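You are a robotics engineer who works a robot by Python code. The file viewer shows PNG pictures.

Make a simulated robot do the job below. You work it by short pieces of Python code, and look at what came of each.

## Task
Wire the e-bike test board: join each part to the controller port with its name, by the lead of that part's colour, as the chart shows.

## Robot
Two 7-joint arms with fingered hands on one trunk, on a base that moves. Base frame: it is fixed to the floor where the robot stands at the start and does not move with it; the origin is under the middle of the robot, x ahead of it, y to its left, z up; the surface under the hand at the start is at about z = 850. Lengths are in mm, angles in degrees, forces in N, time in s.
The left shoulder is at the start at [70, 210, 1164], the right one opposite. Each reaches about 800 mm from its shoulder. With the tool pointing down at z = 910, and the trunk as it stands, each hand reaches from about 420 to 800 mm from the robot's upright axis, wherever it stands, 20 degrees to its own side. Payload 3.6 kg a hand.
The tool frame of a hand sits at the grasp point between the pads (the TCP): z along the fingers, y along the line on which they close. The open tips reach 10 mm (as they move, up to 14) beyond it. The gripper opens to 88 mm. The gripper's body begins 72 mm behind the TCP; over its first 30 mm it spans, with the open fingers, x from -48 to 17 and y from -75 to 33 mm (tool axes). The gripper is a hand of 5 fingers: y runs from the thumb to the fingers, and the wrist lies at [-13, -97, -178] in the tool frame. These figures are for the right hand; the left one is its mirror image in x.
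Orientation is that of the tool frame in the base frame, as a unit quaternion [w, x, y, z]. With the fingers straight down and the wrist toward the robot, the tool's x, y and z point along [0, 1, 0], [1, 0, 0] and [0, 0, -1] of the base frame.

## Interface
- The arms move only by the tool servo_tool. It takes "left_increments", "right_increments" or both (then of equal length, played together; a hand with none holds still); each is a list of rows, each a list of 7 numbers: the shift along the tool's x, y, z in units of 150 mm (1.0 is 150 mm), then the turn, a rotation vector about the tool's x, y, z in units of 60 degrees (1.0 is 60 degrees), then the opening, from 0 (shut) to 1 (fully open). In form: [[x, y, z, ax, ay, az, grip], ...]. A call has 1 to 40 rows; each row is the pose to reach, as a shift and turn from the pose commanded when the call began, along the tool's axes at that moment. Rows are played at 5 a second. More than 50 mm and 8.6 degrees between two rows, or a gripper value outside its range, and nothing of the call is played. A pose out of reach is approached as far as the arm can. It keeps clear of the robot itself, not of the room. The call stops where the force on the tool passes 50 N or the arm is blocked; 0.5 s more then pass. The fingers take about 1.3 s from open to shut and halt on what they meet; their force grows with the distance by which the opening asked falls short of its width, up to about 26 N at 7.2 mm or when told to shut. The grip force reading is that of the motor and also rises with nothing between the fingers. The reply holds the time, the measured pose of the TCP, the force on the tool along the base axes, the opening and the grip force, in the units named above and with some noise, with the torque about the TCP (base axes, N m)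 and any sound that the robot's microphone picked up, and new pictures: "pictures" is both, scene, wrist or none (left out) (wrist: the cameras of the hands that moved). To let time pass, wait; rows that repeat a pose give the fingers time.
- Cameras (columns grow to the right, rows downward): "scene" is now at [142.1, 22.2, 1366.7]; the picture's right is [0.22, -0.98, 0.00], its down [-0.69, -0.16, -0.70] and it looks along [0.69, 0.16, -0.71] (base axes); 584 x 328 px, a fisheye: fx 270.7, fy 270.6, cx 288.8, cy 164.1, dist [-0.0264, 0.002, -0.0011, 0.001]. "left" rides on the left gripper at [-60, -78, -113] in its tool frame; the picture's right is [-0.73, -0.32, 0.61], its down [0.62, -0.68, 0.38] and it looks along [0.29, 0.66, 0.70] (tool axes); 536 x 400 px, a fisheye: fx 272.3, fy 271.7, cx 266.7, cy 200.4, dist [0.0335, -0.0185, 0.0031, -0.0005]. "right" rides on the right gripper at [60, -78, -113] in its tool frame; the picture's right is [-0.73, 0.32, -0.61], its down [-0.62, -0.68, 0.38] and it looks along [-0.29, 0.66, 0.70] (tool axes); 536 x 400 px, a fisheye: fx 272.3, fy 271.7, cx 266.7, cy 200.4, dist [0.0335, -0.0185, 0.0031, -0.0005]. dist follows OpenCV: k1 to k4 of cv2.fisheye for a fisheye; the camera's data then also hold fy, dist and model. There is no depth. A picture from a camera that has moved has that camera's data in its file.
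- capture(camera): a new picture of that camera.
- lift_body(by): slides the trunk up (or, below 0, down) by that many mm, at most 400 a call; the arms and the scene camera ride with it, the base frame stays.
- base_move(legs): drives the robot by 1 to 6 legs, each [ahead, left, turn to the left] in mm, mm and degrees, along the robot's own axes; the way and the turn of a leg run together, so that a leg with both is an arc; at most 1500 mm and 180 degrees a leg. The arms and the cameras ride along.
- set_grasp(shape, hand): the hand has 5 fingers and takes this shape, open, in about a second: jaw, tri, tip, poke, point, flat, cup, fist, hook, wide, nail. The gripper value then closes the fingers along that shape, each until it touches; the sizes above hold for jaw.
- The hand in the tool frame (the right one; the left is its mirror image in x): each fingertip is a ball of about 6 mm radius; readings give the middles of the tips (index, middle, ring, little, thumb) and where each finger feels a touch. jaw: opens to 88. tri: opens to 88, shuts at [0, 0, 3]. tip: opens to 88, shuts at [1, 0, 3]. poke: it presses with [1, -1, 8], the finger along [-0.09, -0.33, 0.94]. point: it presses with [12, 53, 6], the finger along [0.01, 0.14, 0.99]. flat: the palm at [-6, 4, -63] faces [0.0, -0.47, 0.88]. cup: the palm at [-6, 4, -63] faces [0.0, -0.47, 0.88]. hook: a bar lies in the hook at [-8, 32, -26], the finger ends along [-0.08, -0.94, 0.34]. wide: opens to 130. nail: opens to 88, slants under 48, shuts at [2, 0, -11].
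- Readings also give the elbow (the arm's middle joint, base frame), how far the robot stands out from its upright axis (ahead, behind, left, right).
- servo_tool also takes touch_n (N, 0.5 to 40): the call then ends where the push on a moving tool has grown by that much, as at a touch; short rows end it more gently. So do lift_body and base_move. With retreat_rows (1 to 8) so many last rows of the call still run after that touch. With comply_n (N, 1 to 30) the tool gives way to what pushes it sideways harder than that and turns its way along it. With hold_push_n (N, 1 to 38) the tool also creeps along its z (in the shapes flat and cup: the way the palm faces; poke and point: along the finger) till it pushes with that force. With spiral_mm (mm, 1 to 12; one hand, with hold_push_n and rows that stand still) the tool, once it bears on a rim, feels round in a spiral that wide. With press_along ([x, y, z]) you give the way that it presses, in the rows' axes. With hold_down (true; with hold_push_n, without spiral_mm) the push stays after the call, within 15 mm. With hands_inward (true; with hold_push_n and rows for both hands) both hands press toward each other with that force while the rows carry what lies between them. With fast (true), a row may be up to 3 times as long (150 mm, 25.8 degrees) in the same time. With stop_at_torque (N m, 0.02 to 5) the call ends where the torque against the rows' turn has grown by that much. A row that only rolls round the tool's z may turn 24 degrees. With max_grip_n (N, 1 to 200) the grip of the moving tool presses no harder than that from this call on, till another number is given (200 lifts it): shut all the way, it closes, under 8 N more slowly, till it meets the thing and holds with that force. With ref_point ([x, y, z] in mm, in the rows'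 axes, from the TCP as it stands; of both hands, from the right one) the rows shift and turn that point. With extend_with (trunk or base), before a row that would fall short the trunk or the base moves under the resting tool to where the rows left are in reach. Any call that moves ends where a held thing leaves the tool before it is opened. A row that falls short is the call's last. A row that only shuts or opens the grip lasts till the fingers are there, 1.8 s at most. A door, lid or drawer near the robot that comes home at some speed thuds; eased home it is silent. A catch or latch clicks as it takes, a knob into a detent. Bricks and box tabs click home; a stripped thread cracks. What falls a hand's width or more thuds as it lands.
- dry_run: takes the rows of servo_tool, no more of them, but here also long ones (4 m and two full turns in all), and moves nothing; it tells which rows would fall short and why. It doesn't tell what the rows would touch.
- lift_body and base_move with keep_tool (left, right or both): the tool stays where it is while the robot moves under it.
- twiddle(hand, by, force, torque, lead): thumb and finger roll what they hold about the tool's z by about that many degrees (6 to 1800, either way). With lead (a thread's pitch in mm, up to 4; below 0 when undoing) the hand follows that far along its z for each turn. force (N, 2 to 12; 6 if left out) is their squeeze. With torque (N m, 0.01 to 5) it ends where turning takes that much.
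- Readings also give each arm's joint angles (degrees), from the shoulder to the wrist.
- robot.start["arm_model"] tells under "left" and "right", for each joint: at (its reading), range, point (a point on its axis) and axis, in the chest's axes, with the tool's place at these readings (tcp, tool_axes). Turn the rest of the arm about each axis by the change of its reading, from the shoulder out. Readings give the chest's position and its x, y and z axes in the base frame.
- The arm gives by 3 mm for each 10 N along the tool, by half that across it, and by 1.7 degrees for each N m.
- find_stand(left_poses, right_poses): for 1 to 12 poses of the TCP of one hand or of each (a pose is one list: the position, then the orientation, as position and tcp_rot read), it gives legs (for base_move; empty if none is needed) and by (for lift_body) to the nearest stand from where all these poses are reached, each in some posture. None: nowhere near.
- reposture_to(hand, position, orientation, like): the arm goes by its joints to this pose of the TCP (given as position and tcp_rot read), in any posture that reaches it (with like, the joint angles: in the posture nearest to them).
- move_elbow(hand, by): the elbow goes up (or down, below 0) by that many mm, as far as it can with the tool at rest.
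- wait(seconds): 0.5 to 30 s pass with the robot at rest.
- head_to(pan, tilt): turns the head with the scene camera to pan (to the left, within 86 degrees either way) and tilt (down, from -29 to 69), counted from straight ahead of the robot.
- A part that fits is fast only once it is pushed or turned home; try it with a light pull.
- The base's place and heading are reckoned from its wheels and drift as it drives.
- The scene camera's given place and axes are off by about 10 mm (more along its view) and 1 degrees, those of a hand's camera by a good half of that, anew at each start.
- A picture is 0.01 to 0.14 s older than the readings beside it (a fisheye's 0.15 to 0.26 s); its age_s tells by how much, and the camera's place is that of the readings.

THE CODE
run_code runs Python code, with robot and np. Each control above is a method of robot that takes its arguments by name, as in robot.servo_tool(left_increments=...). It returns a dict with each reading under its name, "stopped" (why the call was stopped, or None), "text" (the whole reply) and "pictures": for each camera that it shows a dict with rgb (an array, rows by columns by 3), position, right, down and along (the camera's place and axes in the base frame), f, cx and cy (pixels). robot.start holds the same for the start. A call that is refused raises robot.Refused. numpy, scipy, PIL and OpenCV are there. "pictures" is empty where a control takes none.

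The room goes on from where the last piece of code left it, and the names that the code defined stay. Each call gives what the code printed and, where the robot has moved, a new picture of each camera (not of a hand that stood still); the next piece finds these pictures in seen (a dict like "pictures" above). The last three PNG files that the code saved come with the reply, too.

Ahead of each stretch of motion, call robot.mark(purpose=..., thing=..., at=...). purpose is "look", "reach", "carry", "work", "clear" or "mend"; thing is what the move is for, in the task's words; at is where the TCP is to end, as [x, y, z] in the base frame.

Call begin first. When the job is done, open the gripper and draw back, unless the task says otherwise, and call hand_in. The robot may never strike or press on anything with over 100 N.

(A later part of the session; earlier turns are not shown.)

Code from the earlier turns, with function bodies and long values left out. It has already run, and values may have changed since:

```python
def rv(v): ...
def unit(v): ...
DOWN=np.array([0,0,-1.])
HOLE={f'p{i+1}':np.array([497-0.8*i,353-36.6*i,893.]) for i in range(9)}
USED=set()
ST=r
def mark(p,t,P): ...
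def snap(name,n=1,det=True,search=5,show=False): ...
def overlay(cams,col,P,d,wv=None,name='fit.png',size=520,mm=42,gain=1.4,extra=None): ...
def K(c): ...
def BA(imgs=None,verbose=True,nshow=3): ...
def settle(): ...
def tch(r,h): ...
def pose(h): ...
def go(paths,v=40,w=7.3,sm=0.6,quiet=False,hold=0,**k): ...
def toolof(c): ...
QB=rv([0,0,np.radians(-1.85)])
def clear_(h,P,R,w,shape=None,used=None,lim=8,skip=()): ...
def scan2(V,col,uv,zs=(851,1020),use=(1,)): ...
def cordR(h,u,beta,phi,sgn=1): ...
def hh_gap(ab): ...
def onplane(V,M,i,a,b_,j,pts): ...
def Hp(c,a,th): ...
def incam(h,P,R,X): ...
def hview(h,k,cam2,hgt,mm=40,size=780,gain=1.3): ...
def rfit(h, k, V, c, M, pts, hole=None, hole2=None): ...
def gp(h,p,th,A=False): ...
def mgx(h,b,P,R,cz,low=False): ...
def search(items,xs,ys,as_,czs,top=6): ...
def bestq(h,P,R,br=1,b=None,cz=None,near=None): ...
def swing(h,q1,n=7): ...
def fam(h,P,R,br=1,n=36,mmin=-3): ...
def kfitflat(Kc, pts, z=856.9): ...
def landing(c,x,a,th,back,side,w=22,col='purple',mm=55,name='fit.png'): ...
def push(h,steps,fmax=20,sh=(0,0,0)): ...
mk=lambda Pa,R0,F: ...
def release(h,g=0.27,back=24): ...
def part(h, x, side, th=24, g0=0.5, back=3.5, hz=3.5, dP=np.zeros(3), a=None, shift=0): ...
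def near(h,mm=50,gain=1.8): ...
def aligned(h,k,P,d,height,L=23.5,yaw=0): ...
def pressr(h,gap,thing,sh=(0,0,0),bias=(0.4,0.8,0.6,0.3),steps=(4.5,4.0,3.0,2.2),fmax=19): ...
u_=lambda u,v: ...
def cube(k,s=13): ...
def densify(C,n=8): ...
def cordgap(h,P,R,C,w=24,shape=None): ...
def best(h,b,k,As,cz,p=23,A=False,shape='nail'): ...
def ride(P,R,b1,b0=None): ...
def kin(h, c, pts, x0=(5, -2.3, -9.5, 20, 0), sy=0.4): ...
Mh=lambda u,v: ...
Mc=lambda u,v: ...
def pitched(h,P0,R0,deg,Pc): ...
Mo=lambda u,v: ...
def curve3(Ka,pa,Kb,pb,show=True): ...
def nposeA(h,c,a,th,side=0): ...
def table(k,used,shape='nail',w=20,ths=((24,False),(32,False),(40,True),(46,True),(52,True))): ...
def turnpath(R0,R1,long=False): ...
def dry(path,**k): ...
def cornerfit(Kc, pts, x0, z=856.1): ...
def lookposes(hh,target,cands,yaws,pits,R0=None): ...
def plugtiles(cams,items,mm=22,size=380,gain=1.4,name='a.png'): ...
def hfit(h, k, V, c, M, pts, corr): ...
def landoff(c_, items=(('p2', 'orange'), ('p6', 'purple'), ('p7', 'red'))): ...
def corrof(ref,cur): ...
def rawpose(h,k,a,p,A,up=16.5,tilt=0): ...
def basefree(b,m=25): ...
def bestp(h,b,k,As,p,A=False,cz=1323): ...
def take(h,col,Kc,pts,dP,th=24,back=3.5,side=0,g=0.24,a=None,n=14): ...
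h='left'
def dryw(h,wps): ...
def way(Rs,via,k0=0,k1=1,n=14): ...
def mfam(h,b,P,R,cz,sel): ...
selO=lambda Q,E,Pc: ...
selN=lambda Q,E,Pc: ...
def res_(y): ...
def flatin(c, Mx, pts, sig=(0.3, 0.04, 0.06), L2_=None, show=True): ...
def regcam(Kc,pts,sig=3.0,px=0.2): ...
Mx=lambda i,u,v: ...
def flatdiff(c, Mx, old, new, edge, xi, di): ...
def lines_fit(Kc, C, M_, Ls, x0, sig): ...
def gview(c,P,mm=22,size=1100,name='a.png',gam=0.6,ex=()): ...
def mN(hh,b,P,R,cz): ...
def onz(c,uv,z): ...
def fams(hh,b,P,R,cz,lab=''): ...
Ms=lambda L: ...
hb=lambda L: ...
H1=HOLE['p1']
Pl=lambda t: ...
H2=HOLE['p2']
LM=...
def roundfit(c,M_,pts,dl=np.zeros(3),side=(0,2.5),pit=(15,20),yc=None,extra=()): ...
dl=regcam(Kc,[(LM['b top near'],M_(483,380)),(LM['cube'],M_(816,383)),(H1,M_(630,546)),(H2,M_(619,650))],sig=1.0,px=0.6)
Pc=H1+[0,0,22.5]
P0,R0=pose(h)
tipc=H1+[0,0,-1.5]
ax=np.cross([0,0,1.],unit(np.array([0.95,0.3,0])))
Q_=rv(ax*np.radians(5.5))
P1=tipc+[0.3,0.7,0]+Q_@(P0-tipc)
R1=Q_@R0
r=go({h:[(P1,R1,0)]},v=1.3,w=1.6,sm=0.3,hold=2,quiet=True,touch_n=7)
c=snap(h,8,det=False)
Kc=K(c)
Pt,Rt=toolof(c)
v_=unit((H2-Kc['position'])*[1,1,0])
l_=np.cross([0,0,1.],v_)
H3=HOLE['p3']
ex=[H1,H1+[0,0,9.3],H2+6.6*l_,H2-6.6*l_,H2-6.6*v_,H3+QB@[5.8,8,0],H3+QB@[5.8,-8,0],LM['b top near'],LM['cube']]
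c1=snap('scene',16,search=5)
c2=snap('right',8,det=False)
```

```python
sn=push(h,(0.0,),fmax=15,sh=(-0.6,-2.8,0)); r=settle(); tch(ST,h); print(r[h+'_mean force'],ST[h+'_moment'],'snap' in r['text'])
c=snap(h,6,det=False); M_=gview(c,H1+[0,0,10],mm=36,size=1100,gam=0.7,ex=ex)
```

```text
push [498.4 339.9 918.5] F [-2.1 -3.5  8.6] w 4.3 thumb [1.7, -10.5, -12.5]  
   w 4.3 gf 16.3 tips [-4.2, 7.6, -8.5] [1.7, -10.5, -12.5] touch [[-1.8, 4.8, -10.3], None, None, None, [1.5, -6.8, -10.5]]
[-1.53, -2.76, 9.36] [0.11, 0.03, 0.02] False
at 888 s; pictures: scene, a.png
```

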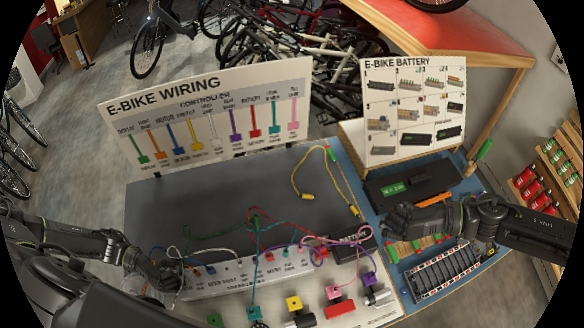

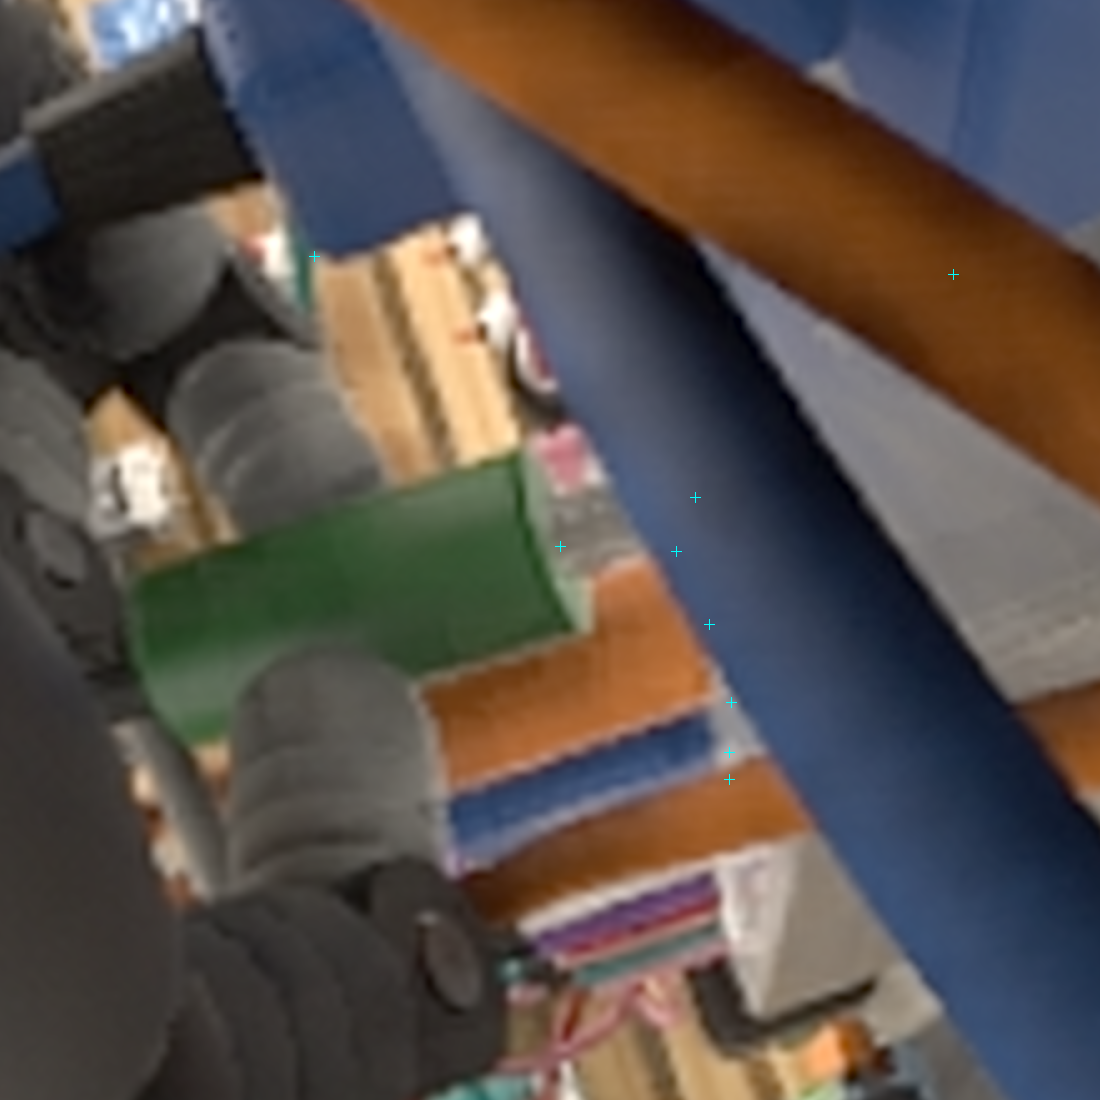

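```python
P0,R0=pose(h); mark('mend','green plug on the rim of the DISPLAY port',P0+[0,-1,8])
r=go({h:[(P0+[0,0,6.5],R0,0),(P0+[-0.5,-1.5,9.0],R0,0)]},v=2.5,sm=0.3,hold=3,quiet=True); tch(r,h); print(r[h+'_force'],r.get(h+'_mean force'),pose(h)[0])
c=snap(h,8,det=False); M_=gview(c,H1+[0,0,14],mm=36,size=1100,gam=0.7,ex=ex)
c1=snap('scene',16,search=5); c2=snap('right',8,det=False); BA(verbose=False)
overlay([K(c1),K(c2)],None,Pc,DOWN,mm=45,size=700,gain=2.0,extra=[H1+[0,0,z_] for z_ in (0,12,40)]+[H2+[0,0,z_] for z_ in (0,28,36)])
```

```text
w 4.4 gf 6.9 tips [-4.2, 8.1, -9.7] [-0.9, -11.7, -11.4] touch [[-4.2, 3.7, -9.2], None, None, None, [-2.9, -7.6, -11.1]]
[-1.1, 0.4, 0.6] [0.01, 0.15, -0.51] [498.18 339.16 925.85]
at 890 s; pictures: scene, left, a.png, fit.png
```

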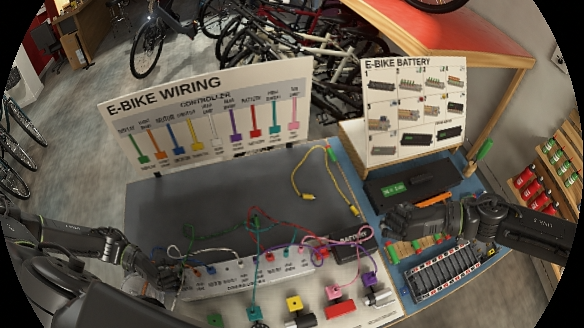

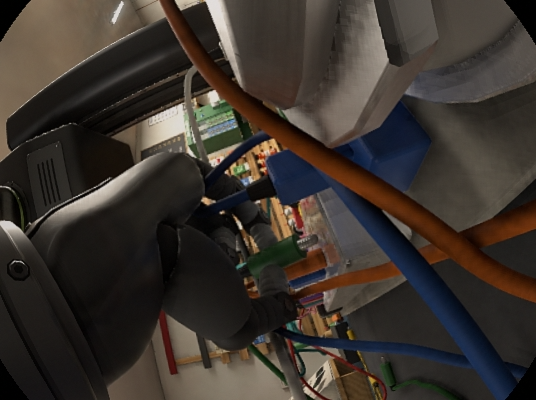

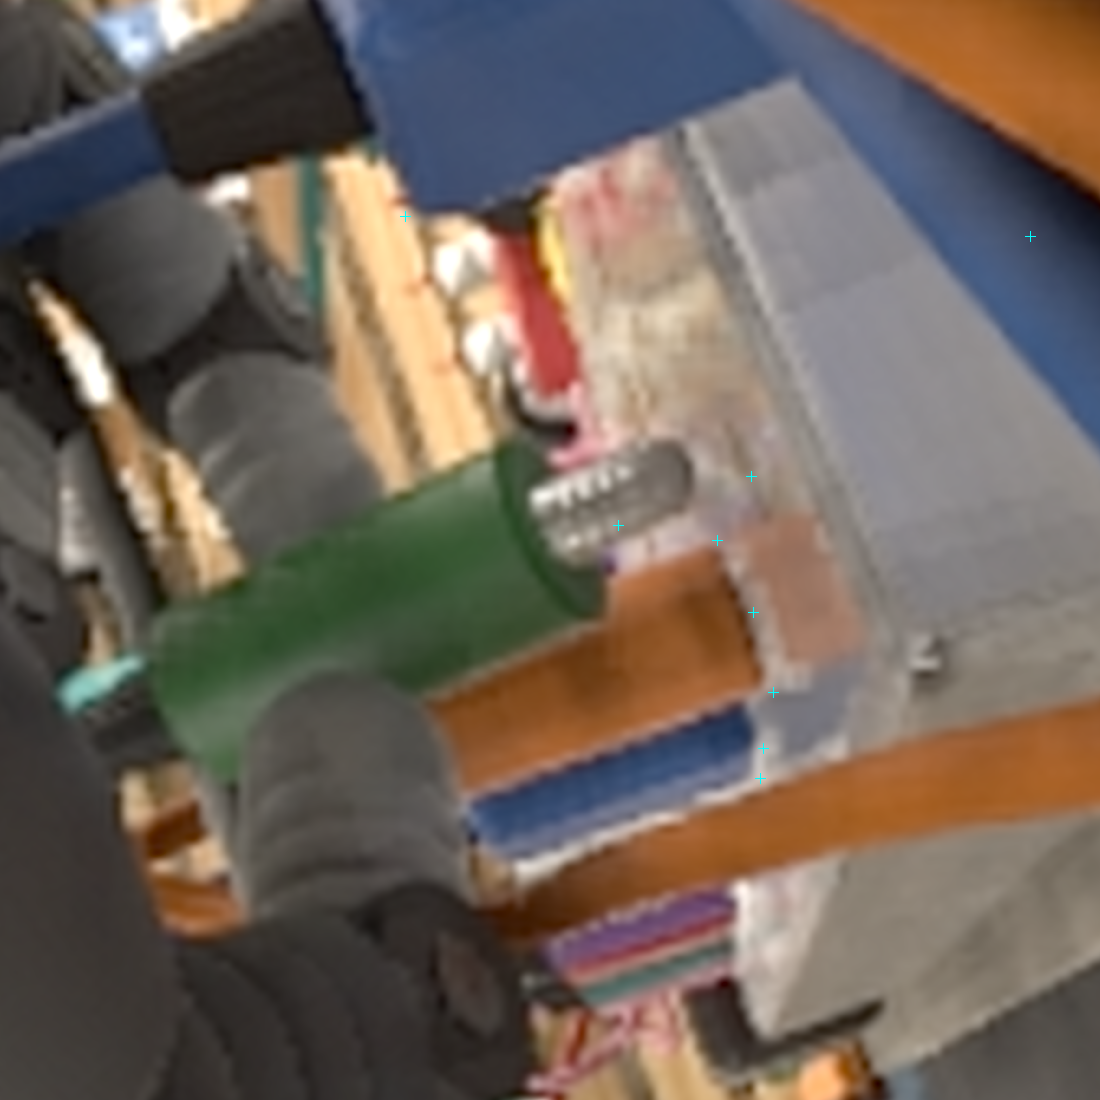

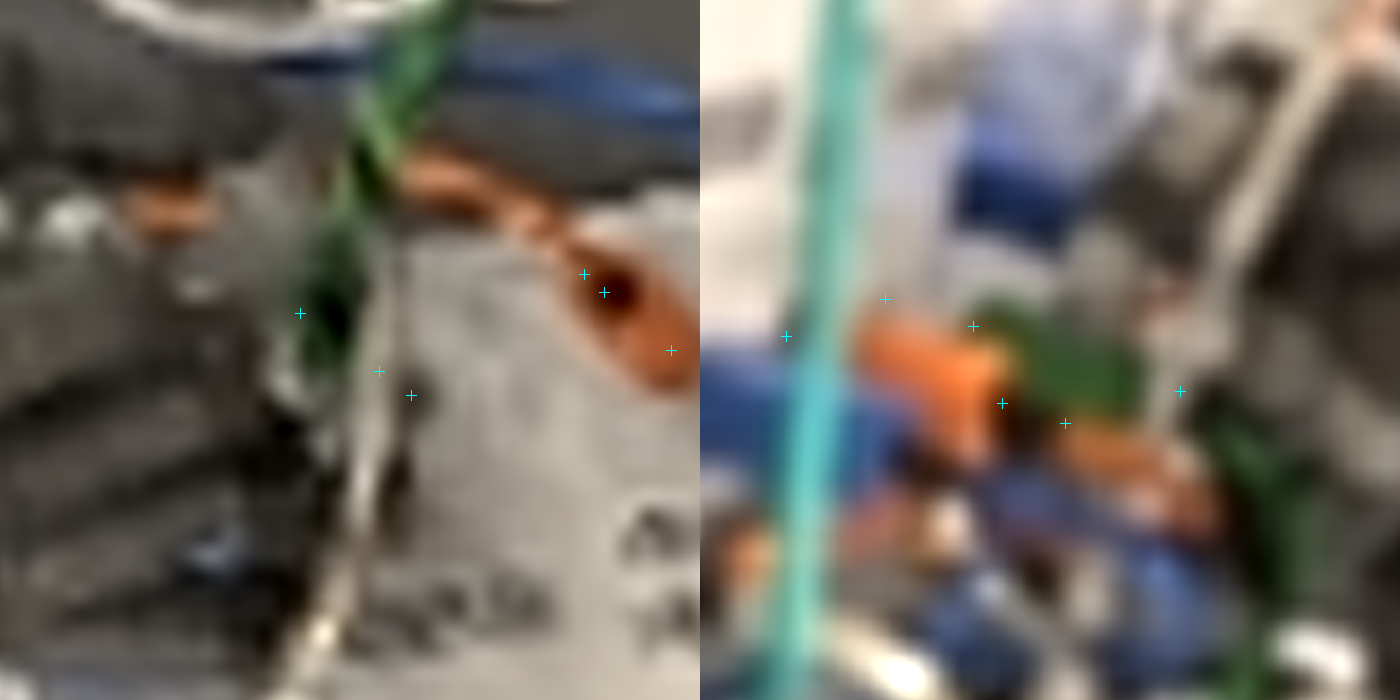

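```python
cs_=[snap(h,2,det=False) for i in range(6)]; Pts=np.array([toolof(c_)[0] for c_ in cs_]); print(Pts.mean(0),Pts.std(0),pose(h)[0],toolof(c)[0])
Kc=K(c); dl2=regcam(Kc,[(LM['b top near']+[0,0,-0.5],M_(418,214)),(H2-6.6*v_+[0,0,0.3],M_(745,617))],sig=1.0,px=0.5)
F2=np.array(ST[h+'_fingertips']); ln=F2[0]-F2[4]; print(ln)
for sd in (-3,-6,-9):
    Pq_,dq,xi,di=roundfit(c,M_,[(24.2,(696,462)),(14,(556,525)),(-14,(186,698))],dl=dl2,side=(sd,0.3),pit=(5,30)); print('   tip',Pq_+24.2*dq-H1,dq,'tilt to the ray %.0f'%np.degrees(np.arcsin(-dq@unit(Pq_+14*dq-Kc['position']))))
    overlay([Kc],'green',Pq_-dl2,dq,mm=22,size=600,gain=2.0,name='s%d.png'%-sd,extra=[Pq_-dl2+14*dq+6.5*(np.cos(t)*unit(np.cross(dq,[1,0,0]))+np.sin(t)*np.cross(dq,unit(np.cross(dq,[1,0,0])))) for t in np.linspace(0,2*np.pi,17)])
```

```text
[497.27 341.18 924.49] [0. 0. 0.] [498.17 339.06 925.85] [497.27 341.18 924.49]
shift [-0.11  0.13 -0.12] res [0.25 0.28]
[-3.3 19.8  1.7]
xi [-4.61 -1.6  -8.01] pitch 16.3 side -3.1 yc -1.9 res 1.8
   tip [-1.55  2.94  2.74] [-0.06  0.14 -0.99] tilt to the ray 4
xi [-4.85 -1.94 -8.7 ] pitch 11.0 side -6.1 yc -1.9 res 1.0
   tip [-0.43  6.09  3.2 ] [-0.03  0.24 -0.97] tilt to the ray 11
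xi [-5.26 -2.34 -9.59] pitch 6.6 side -9.0 yc -1.9 res 0.7
   tip [0.75 9.03 3.71] [ 0.01  0.32 -0.95] tilt to the ray 16
at 890 s; pictures: s3.png, s6.png, s9.png
```

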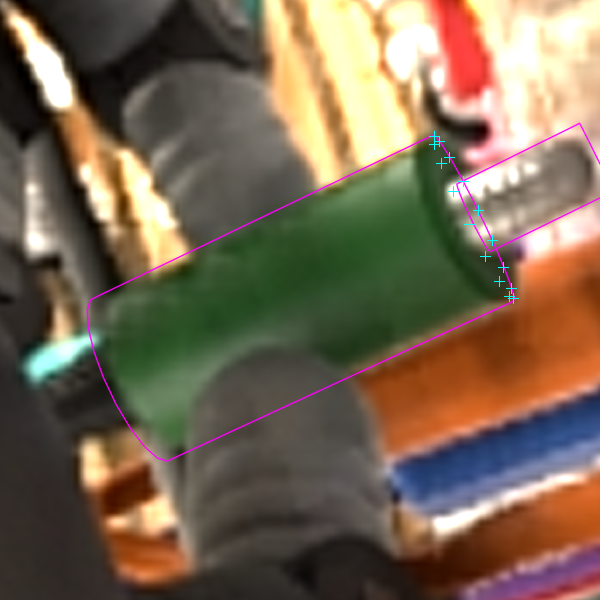

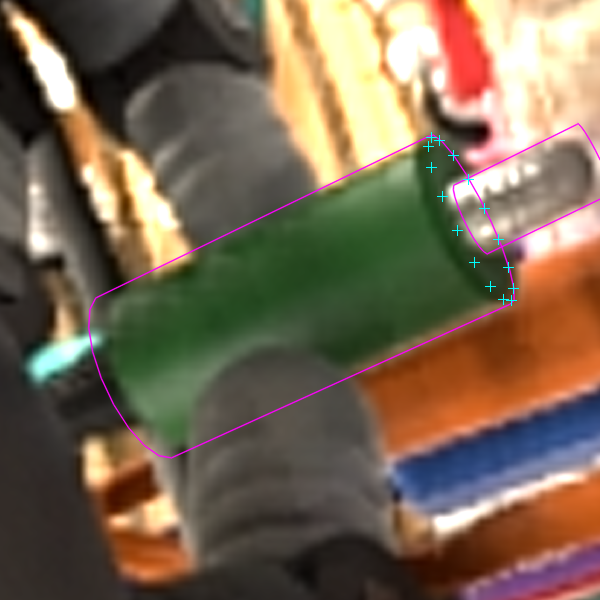

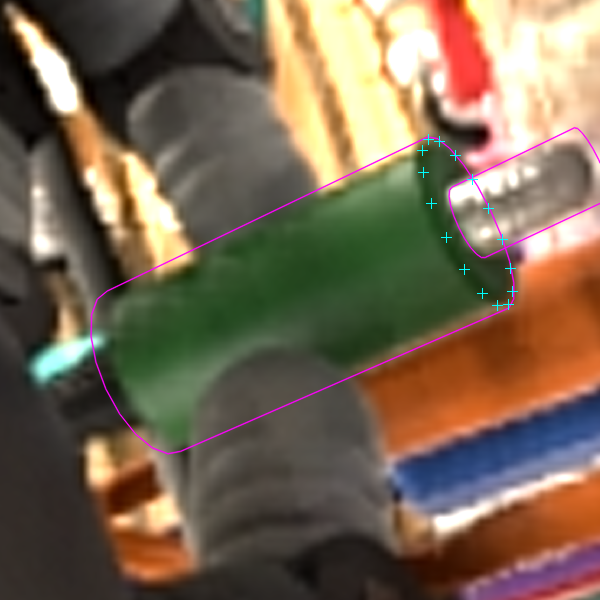

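```python
P0,R0=pose(h); dq=unit(np.array([0.015,0.335,-0.94])); mark('work','green plug into the DISPLAY port',P0+[-1,0,-18])
r=go({h:[(P0+[-0.9,-10.4,0.5],R0,0)]},v=3,sm=0.3,hold=2,quiet=True); tch(r,h); print(r[h+'_force'])
c=snap(h,6,det=False); M_=gview(c,H1+[0,0,14],mm=36,size=1100,gam=0.7,ex=ex); print(toolof(c)[0])
```

```text
w 4.5 gf 7.3 tips [-4.2, 8.1, -9.7] [-0.9, -11.7, -11.4] touch [[-4.1, 4.1, -9.2], None, None, None, [-2.6, -8.0, -10.6]]
[-0.2, 1.3, -0.3]
[497.57 330.55 925.74]
at 892 s; pictures: scene, left, a.png
```

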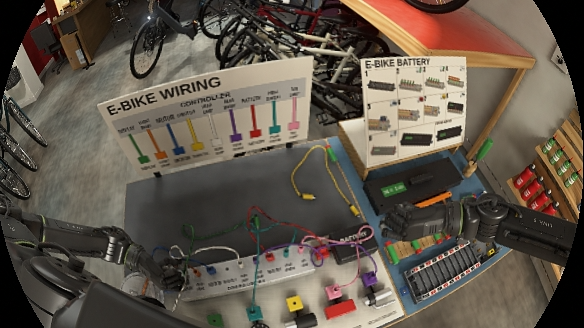

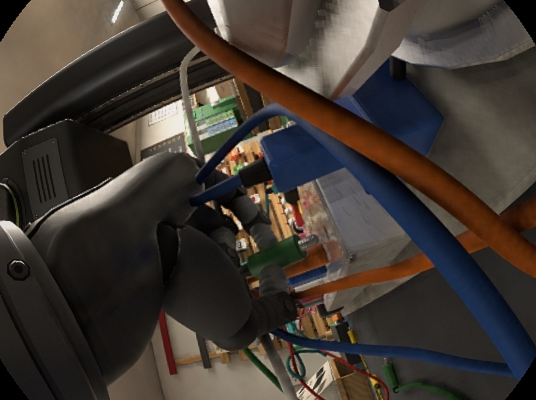

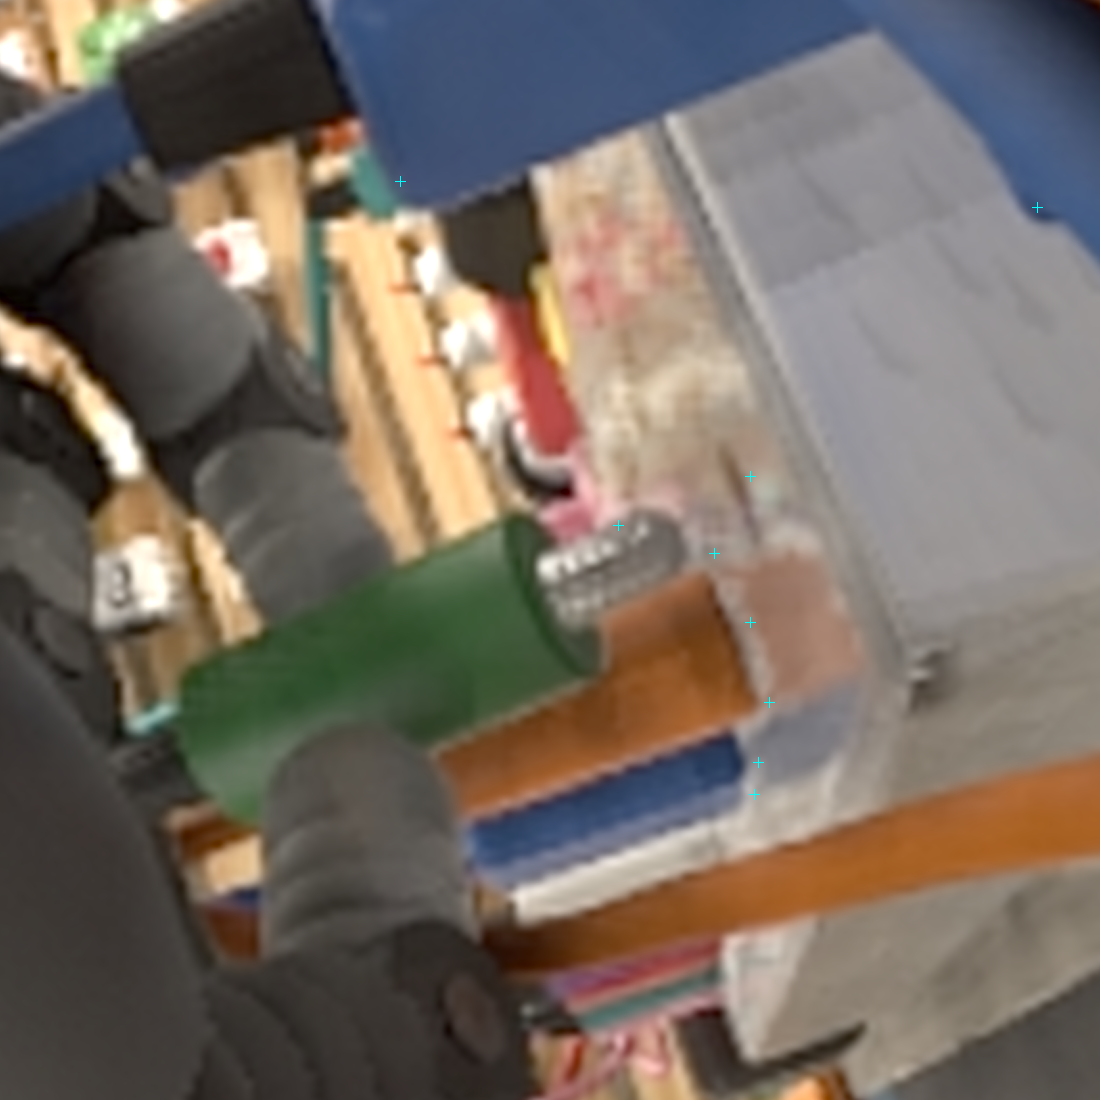

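```python
P0,R0=pose(h); sh=np.array([-1.0,0.1,0])
r=go({h:[(P0+sh+1.5*dq,R0,0),(P0+sh+9.0*dq,R0,0)]},v=1.7,sm=0.3,hold=3,quiet=True); print(pose(h)[0]-P0,r[h+'_force'],r.get(h+'_mean force')); tch(r,h)
c=snap(h,6,det=False); M_=gview(c,H1+[0,0,14],mm=36,size=1100,gam=0.7,ex=ex); print(toolof(c)[0])
```

```text
[-1.23  2.88 -8.59] [-0.5, -0.9, 5.5] [-1.41, -1.24, 5.41]
   w 4.6 gf 16.3 tips [-2.7, 5.5, -9.8] [-0.5, -12.0, -11.9] touch [[-3.1, 3.7, -9.7], None, None, None, [0.1, -8.0, -11.5]]
[493.6  333.98 918.52]
at 894 s; pictures: scene, left, a.png
```

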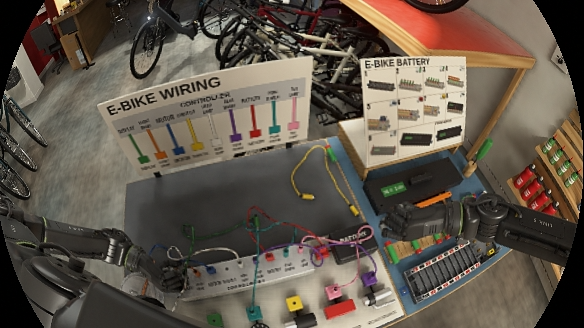

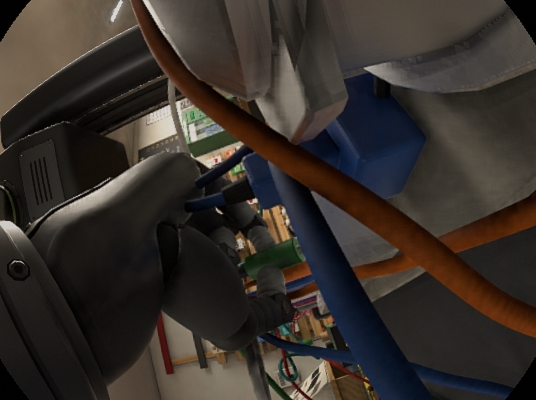

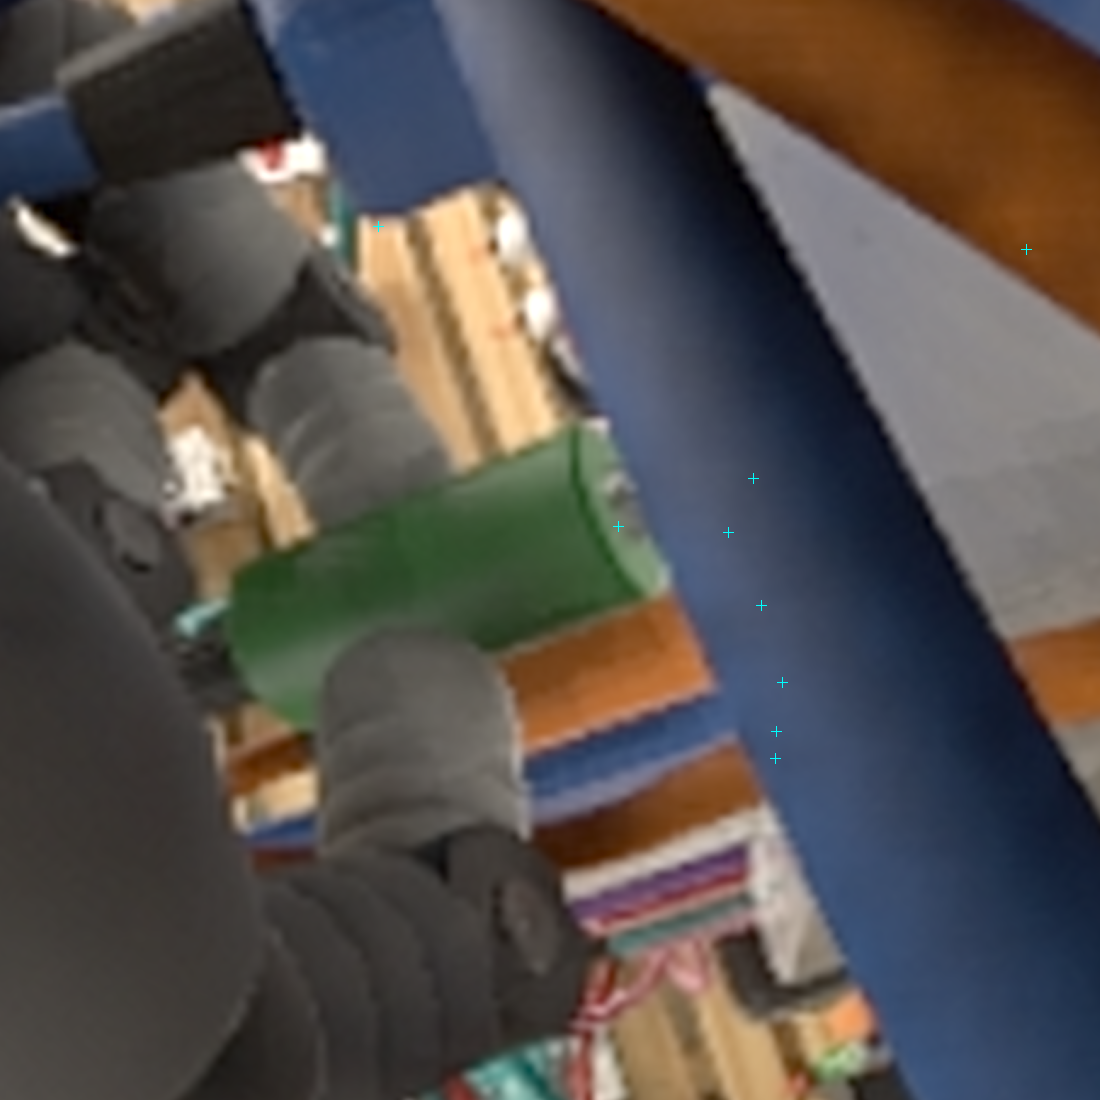

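```python
P0,R0=pose(h)
for i,s_ in enumerate(([0.3,4.6,0.9],[0.6,4.0,0.0])):
    P0,R0=pose(h); r=go({h:[(P0+s_,R0,0)]},v=1.7,sm=0.3,hold=2,quiet=True); print(r[h+'_force'],r.get(h+'_mean force'),'snap' in r['text']); tch(r,h)
c=snap(h,6,det=False); M_=gview(c,H1+[0,0,14],mm=36,size=1100,gam=0.7,ex=ex); print(toolof(c)[0])
```

```text
[-1.5, -1.7, 2.9] [-1.34, -1.77, 3.31] False
   w 4.2 gf 15.9 tips [-2.7, 5.5, -9.8] [-0.5, -12.0, -11.9] touch [[-2.7, 3.6, -10.1], None, None, None, [-1.3, -8.2, -10.7]]
[-2.6, -3.4, 5.3] [-2.16, -2.85, 5.17] False
   w 4.1 gf 16.2 tips [-2.7, 5.5, -9.8] [-0.5, -12.0, -11.9] touch [[-3.7, 4.1, -10.0], None, None, None, [-0.5, -7.5, -10.6]]
[495.58 340.36 917.89]
at 896 s; pictures: scene, left, a.png
```

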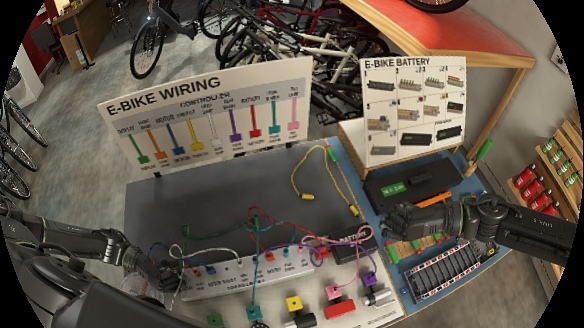

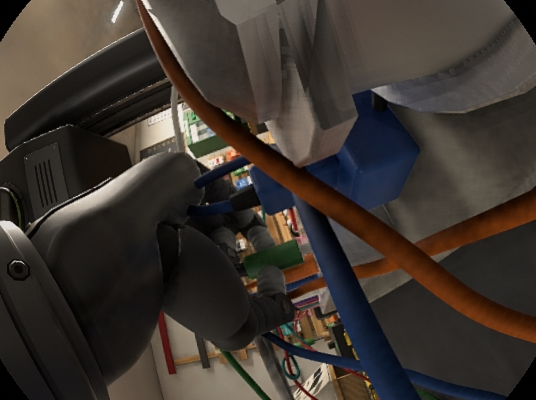

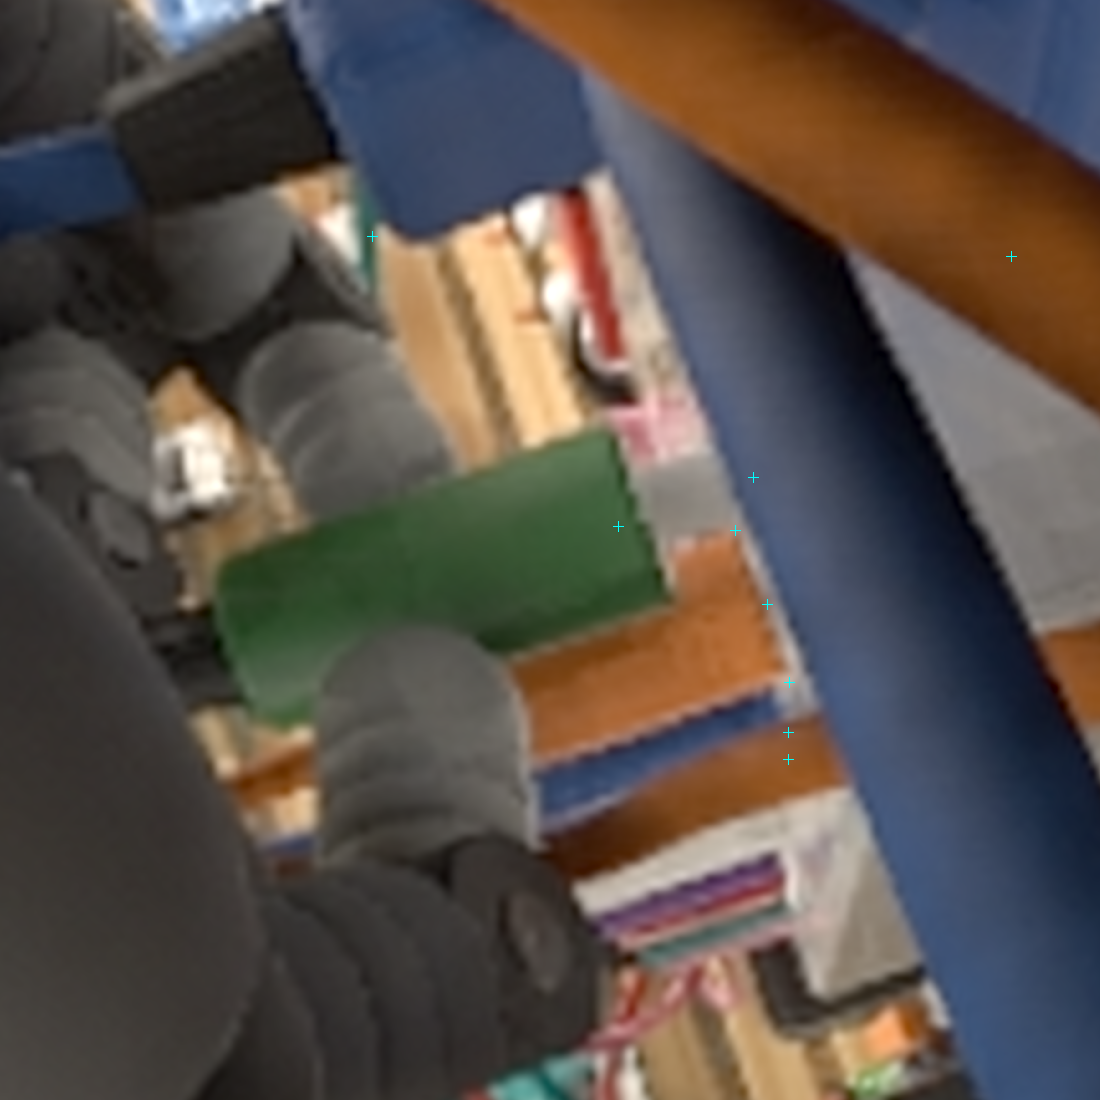

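```python
sn=push(h,(2.8,2.8),fmax=17,sh=(0.3,-0.1,0)); tch(ST,h); print(ST[h+'_moment'])
c=snap(h,6,det=False); M_=gview(c,H1+[0,0,14],mm=36,size=1000,gam=0.7,ex=ex)
```

```text
push [497.1 339.6 916.4] F [-1.3 -2.5  7.4] w 4.1 thumb [1.3, -11.9, -12.5]  
  push [496.8 339.2 913. ] F [-4.2 -2.6 13.6] w 3.8 thumb [1.3, -11.9, -12.5]  
   w 3.8 gf 15.5 tips [-2.7, 5.5, -9.8] [1.3, -11.9, -12.5] touch [[-2.7, 3.3, -9.5], None, None, None, [-0.2, -7.7, -10.9]]
[0.31, 0.03, 0.1]
at 899 s; pictures: scene, left, a.png
```

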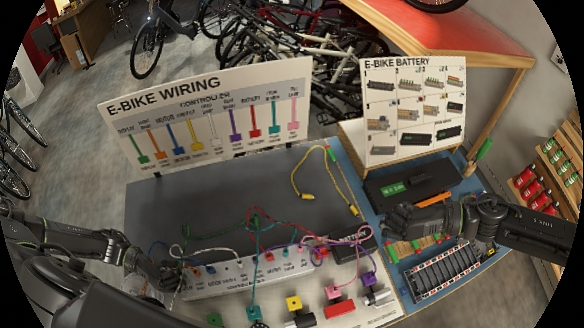

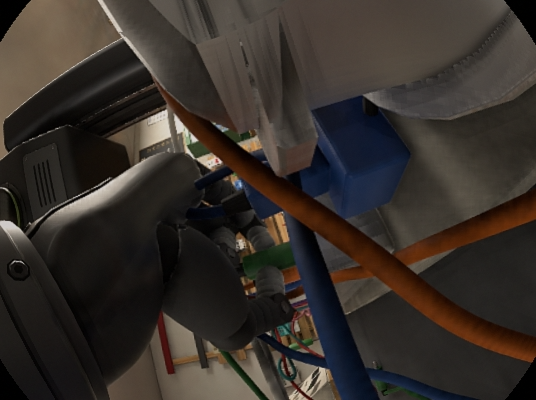

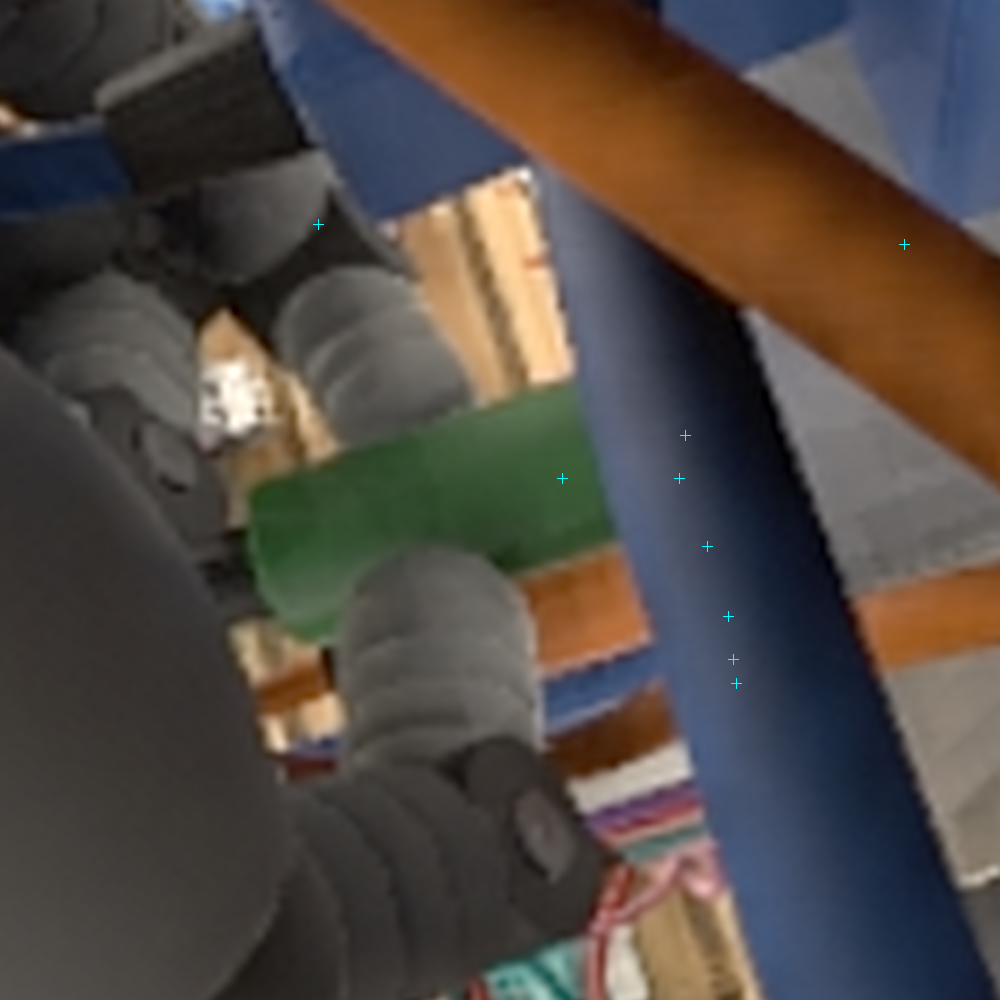

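```python
P0,R0=pose(h); pc=P0+R0@np.mean([ST[h+'_fingertips'][0],ST[h+'_fingertips'][4]],0); P1,R1=pitched(h,P0,R0,8,pc); print(P1-P0,np.degrees(np.arcsin(-R1[2,2])),dry({h:[(P1,R1,0),(P1+[0,0,-7],R1,0)]}))
r=go({h:[(P1,R1,0)]},v=1.5,w=2.2,sm=0.3,hold=2,quiet=True); print(r[h+'_force'],r[h+'_moment'],'snap' in r['text']); sn='snap' in r['text']
if not sn: sn=push(h,(2.4,),fmax=18)
tch(ST,h); print(ST[h+'_moment'])
c=snap(h,6,det=False); M_=gview(c,H1+[0,0,14],mm=36,size=1000,gam=0.7,ex=ex)
```

```text
[-0.08  0.62 -1.43] 33.081081868368685 (True, 'every row is in reach')
[-1.4, -3.4, 7.6] [-0.01, -0.03, 0.02] False
  push [496.1 339.5 911.3] F [-0.3 -3.1 12.2] w 4.4 thumb [1.7, -10.9, -11.8]  
   w 4.4 gf 16.2 tips [-2.7, 5.5, -9.8] [1.7, -10.9, -11.8] touch [[-3.0, 4.0, -10.3], None, None, None, [0.2, -7.9, -9.2]]
[0.07, 0.03, 0.01]
at 901 s; pictures: scene, left, a.png
```

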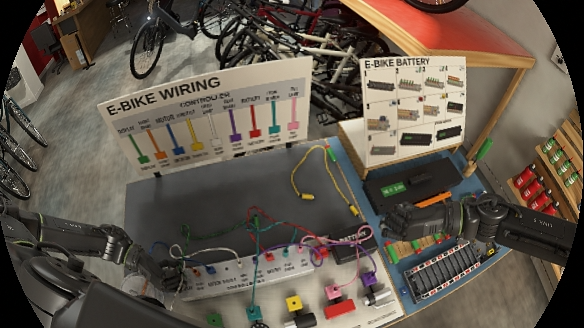

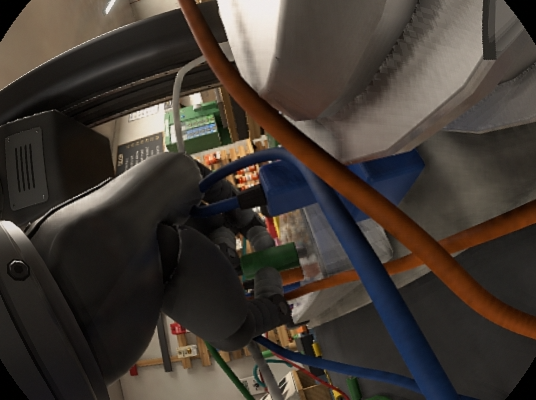

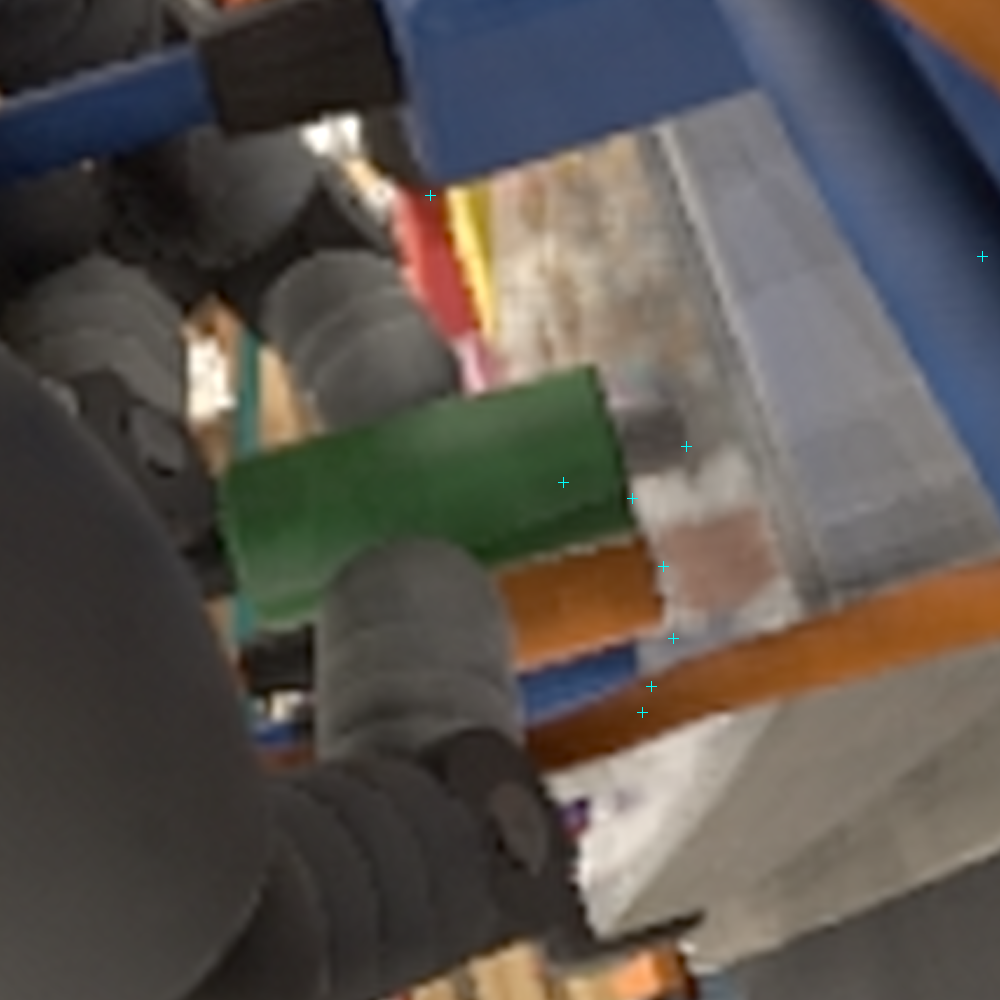

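```python
sn=push(h,(2.2,2.0),fmax=20,sh=(0.1,-0.5,0)); tch(ST,h); print(ST[h+'_moment'])
c=snap(h,6,det=False); M_=gview(c,H1+[0,0,14],mm=36,size=900,gam=0.7,ex=ex)
```

```text
push [496.7 340.  910.7] F [-0.8 -2.9 15.6] w 4.9 thumb [3.0, -10.8, -12.1]  
  push [497.2 339.1 908.7] F [-2.4 -1.9 17.4] w 5.2 thumb [2.9, -10.3, -13.1]  
   w 5.2 gf 15.9 tips [-2.7, 5.5, -9.8] [2.9, -10.3, -13.1] touch [[-2.6, 3.9, -10.4], None, None, None, [1.4, -8.4, -11.2]]
[0.23, 0.04, 0.04]
at 903 s; pictures: scene, a.png
```

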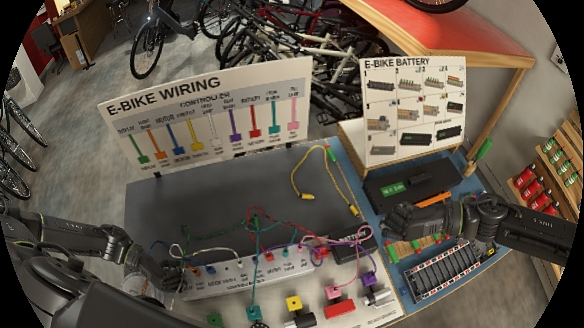

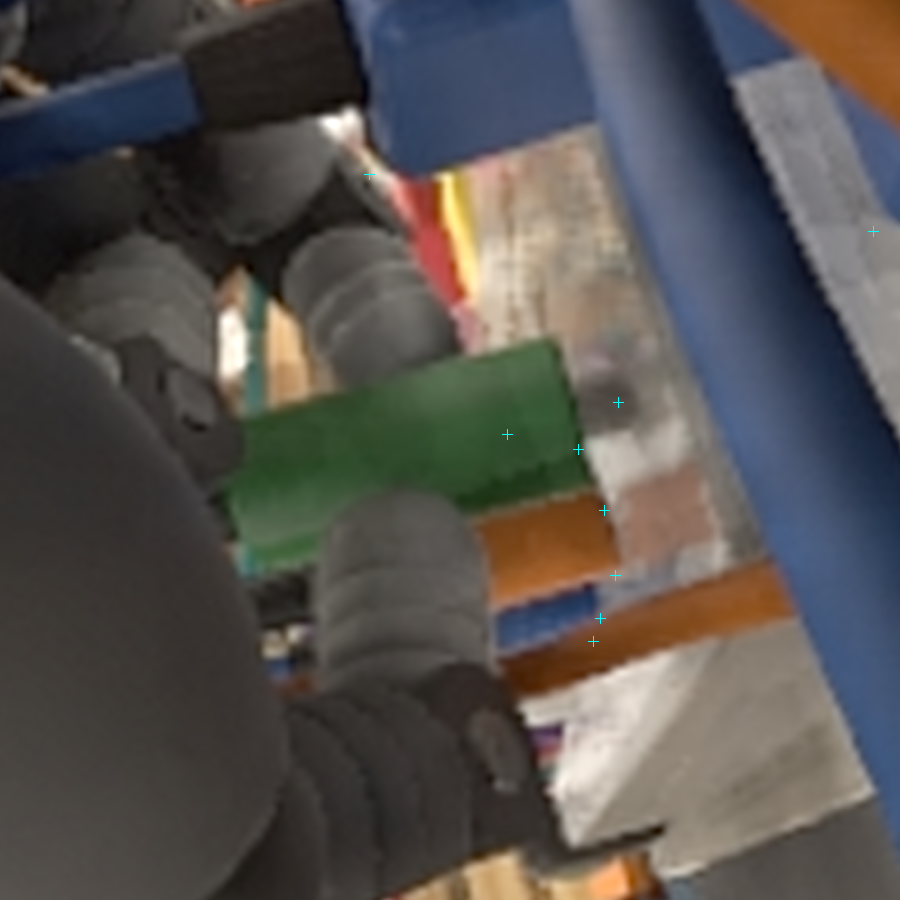

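```python
P0,R0=pose(h); pc=P0+R0@np.mean([ST[h+'_fingertips'][0],ST[h+'_fingertips'][4]],0); P1,R1=pitched(h,P0,R0,4,pc); P1=P1+[0.3,-1.8,0]
r=go({h:[(P1,R1,0)]},v=1.0,w=1.6,sm=0.3,hold=3,quiet=True); print(r[h+'_force'],r.get(h+'_mean force'),r[h+'_moment'],'snap' in r['text']); sn='snap' in r['text']
tch(ST,h)
c=snap(h,6,det=False); M_=gview(c,H1+[0,0,14],mm=36,size=900,gam=0.7,ex=ex)
```

```text
[-2.1, -0.8, 16.1] [-2.21, -0.49, 15.07] [0.09, 0.02, 0.02] False
   w 5.8 gf 16.2 tips [-2.7, 5.5, -9.8] [2.9, -10.3, -13.1] touch [[-3.4, 4.6, -11.6], None, None, None, [1.5, -6.3, -12.6]]
at 905 s; pictures: scene, left, a.png
```

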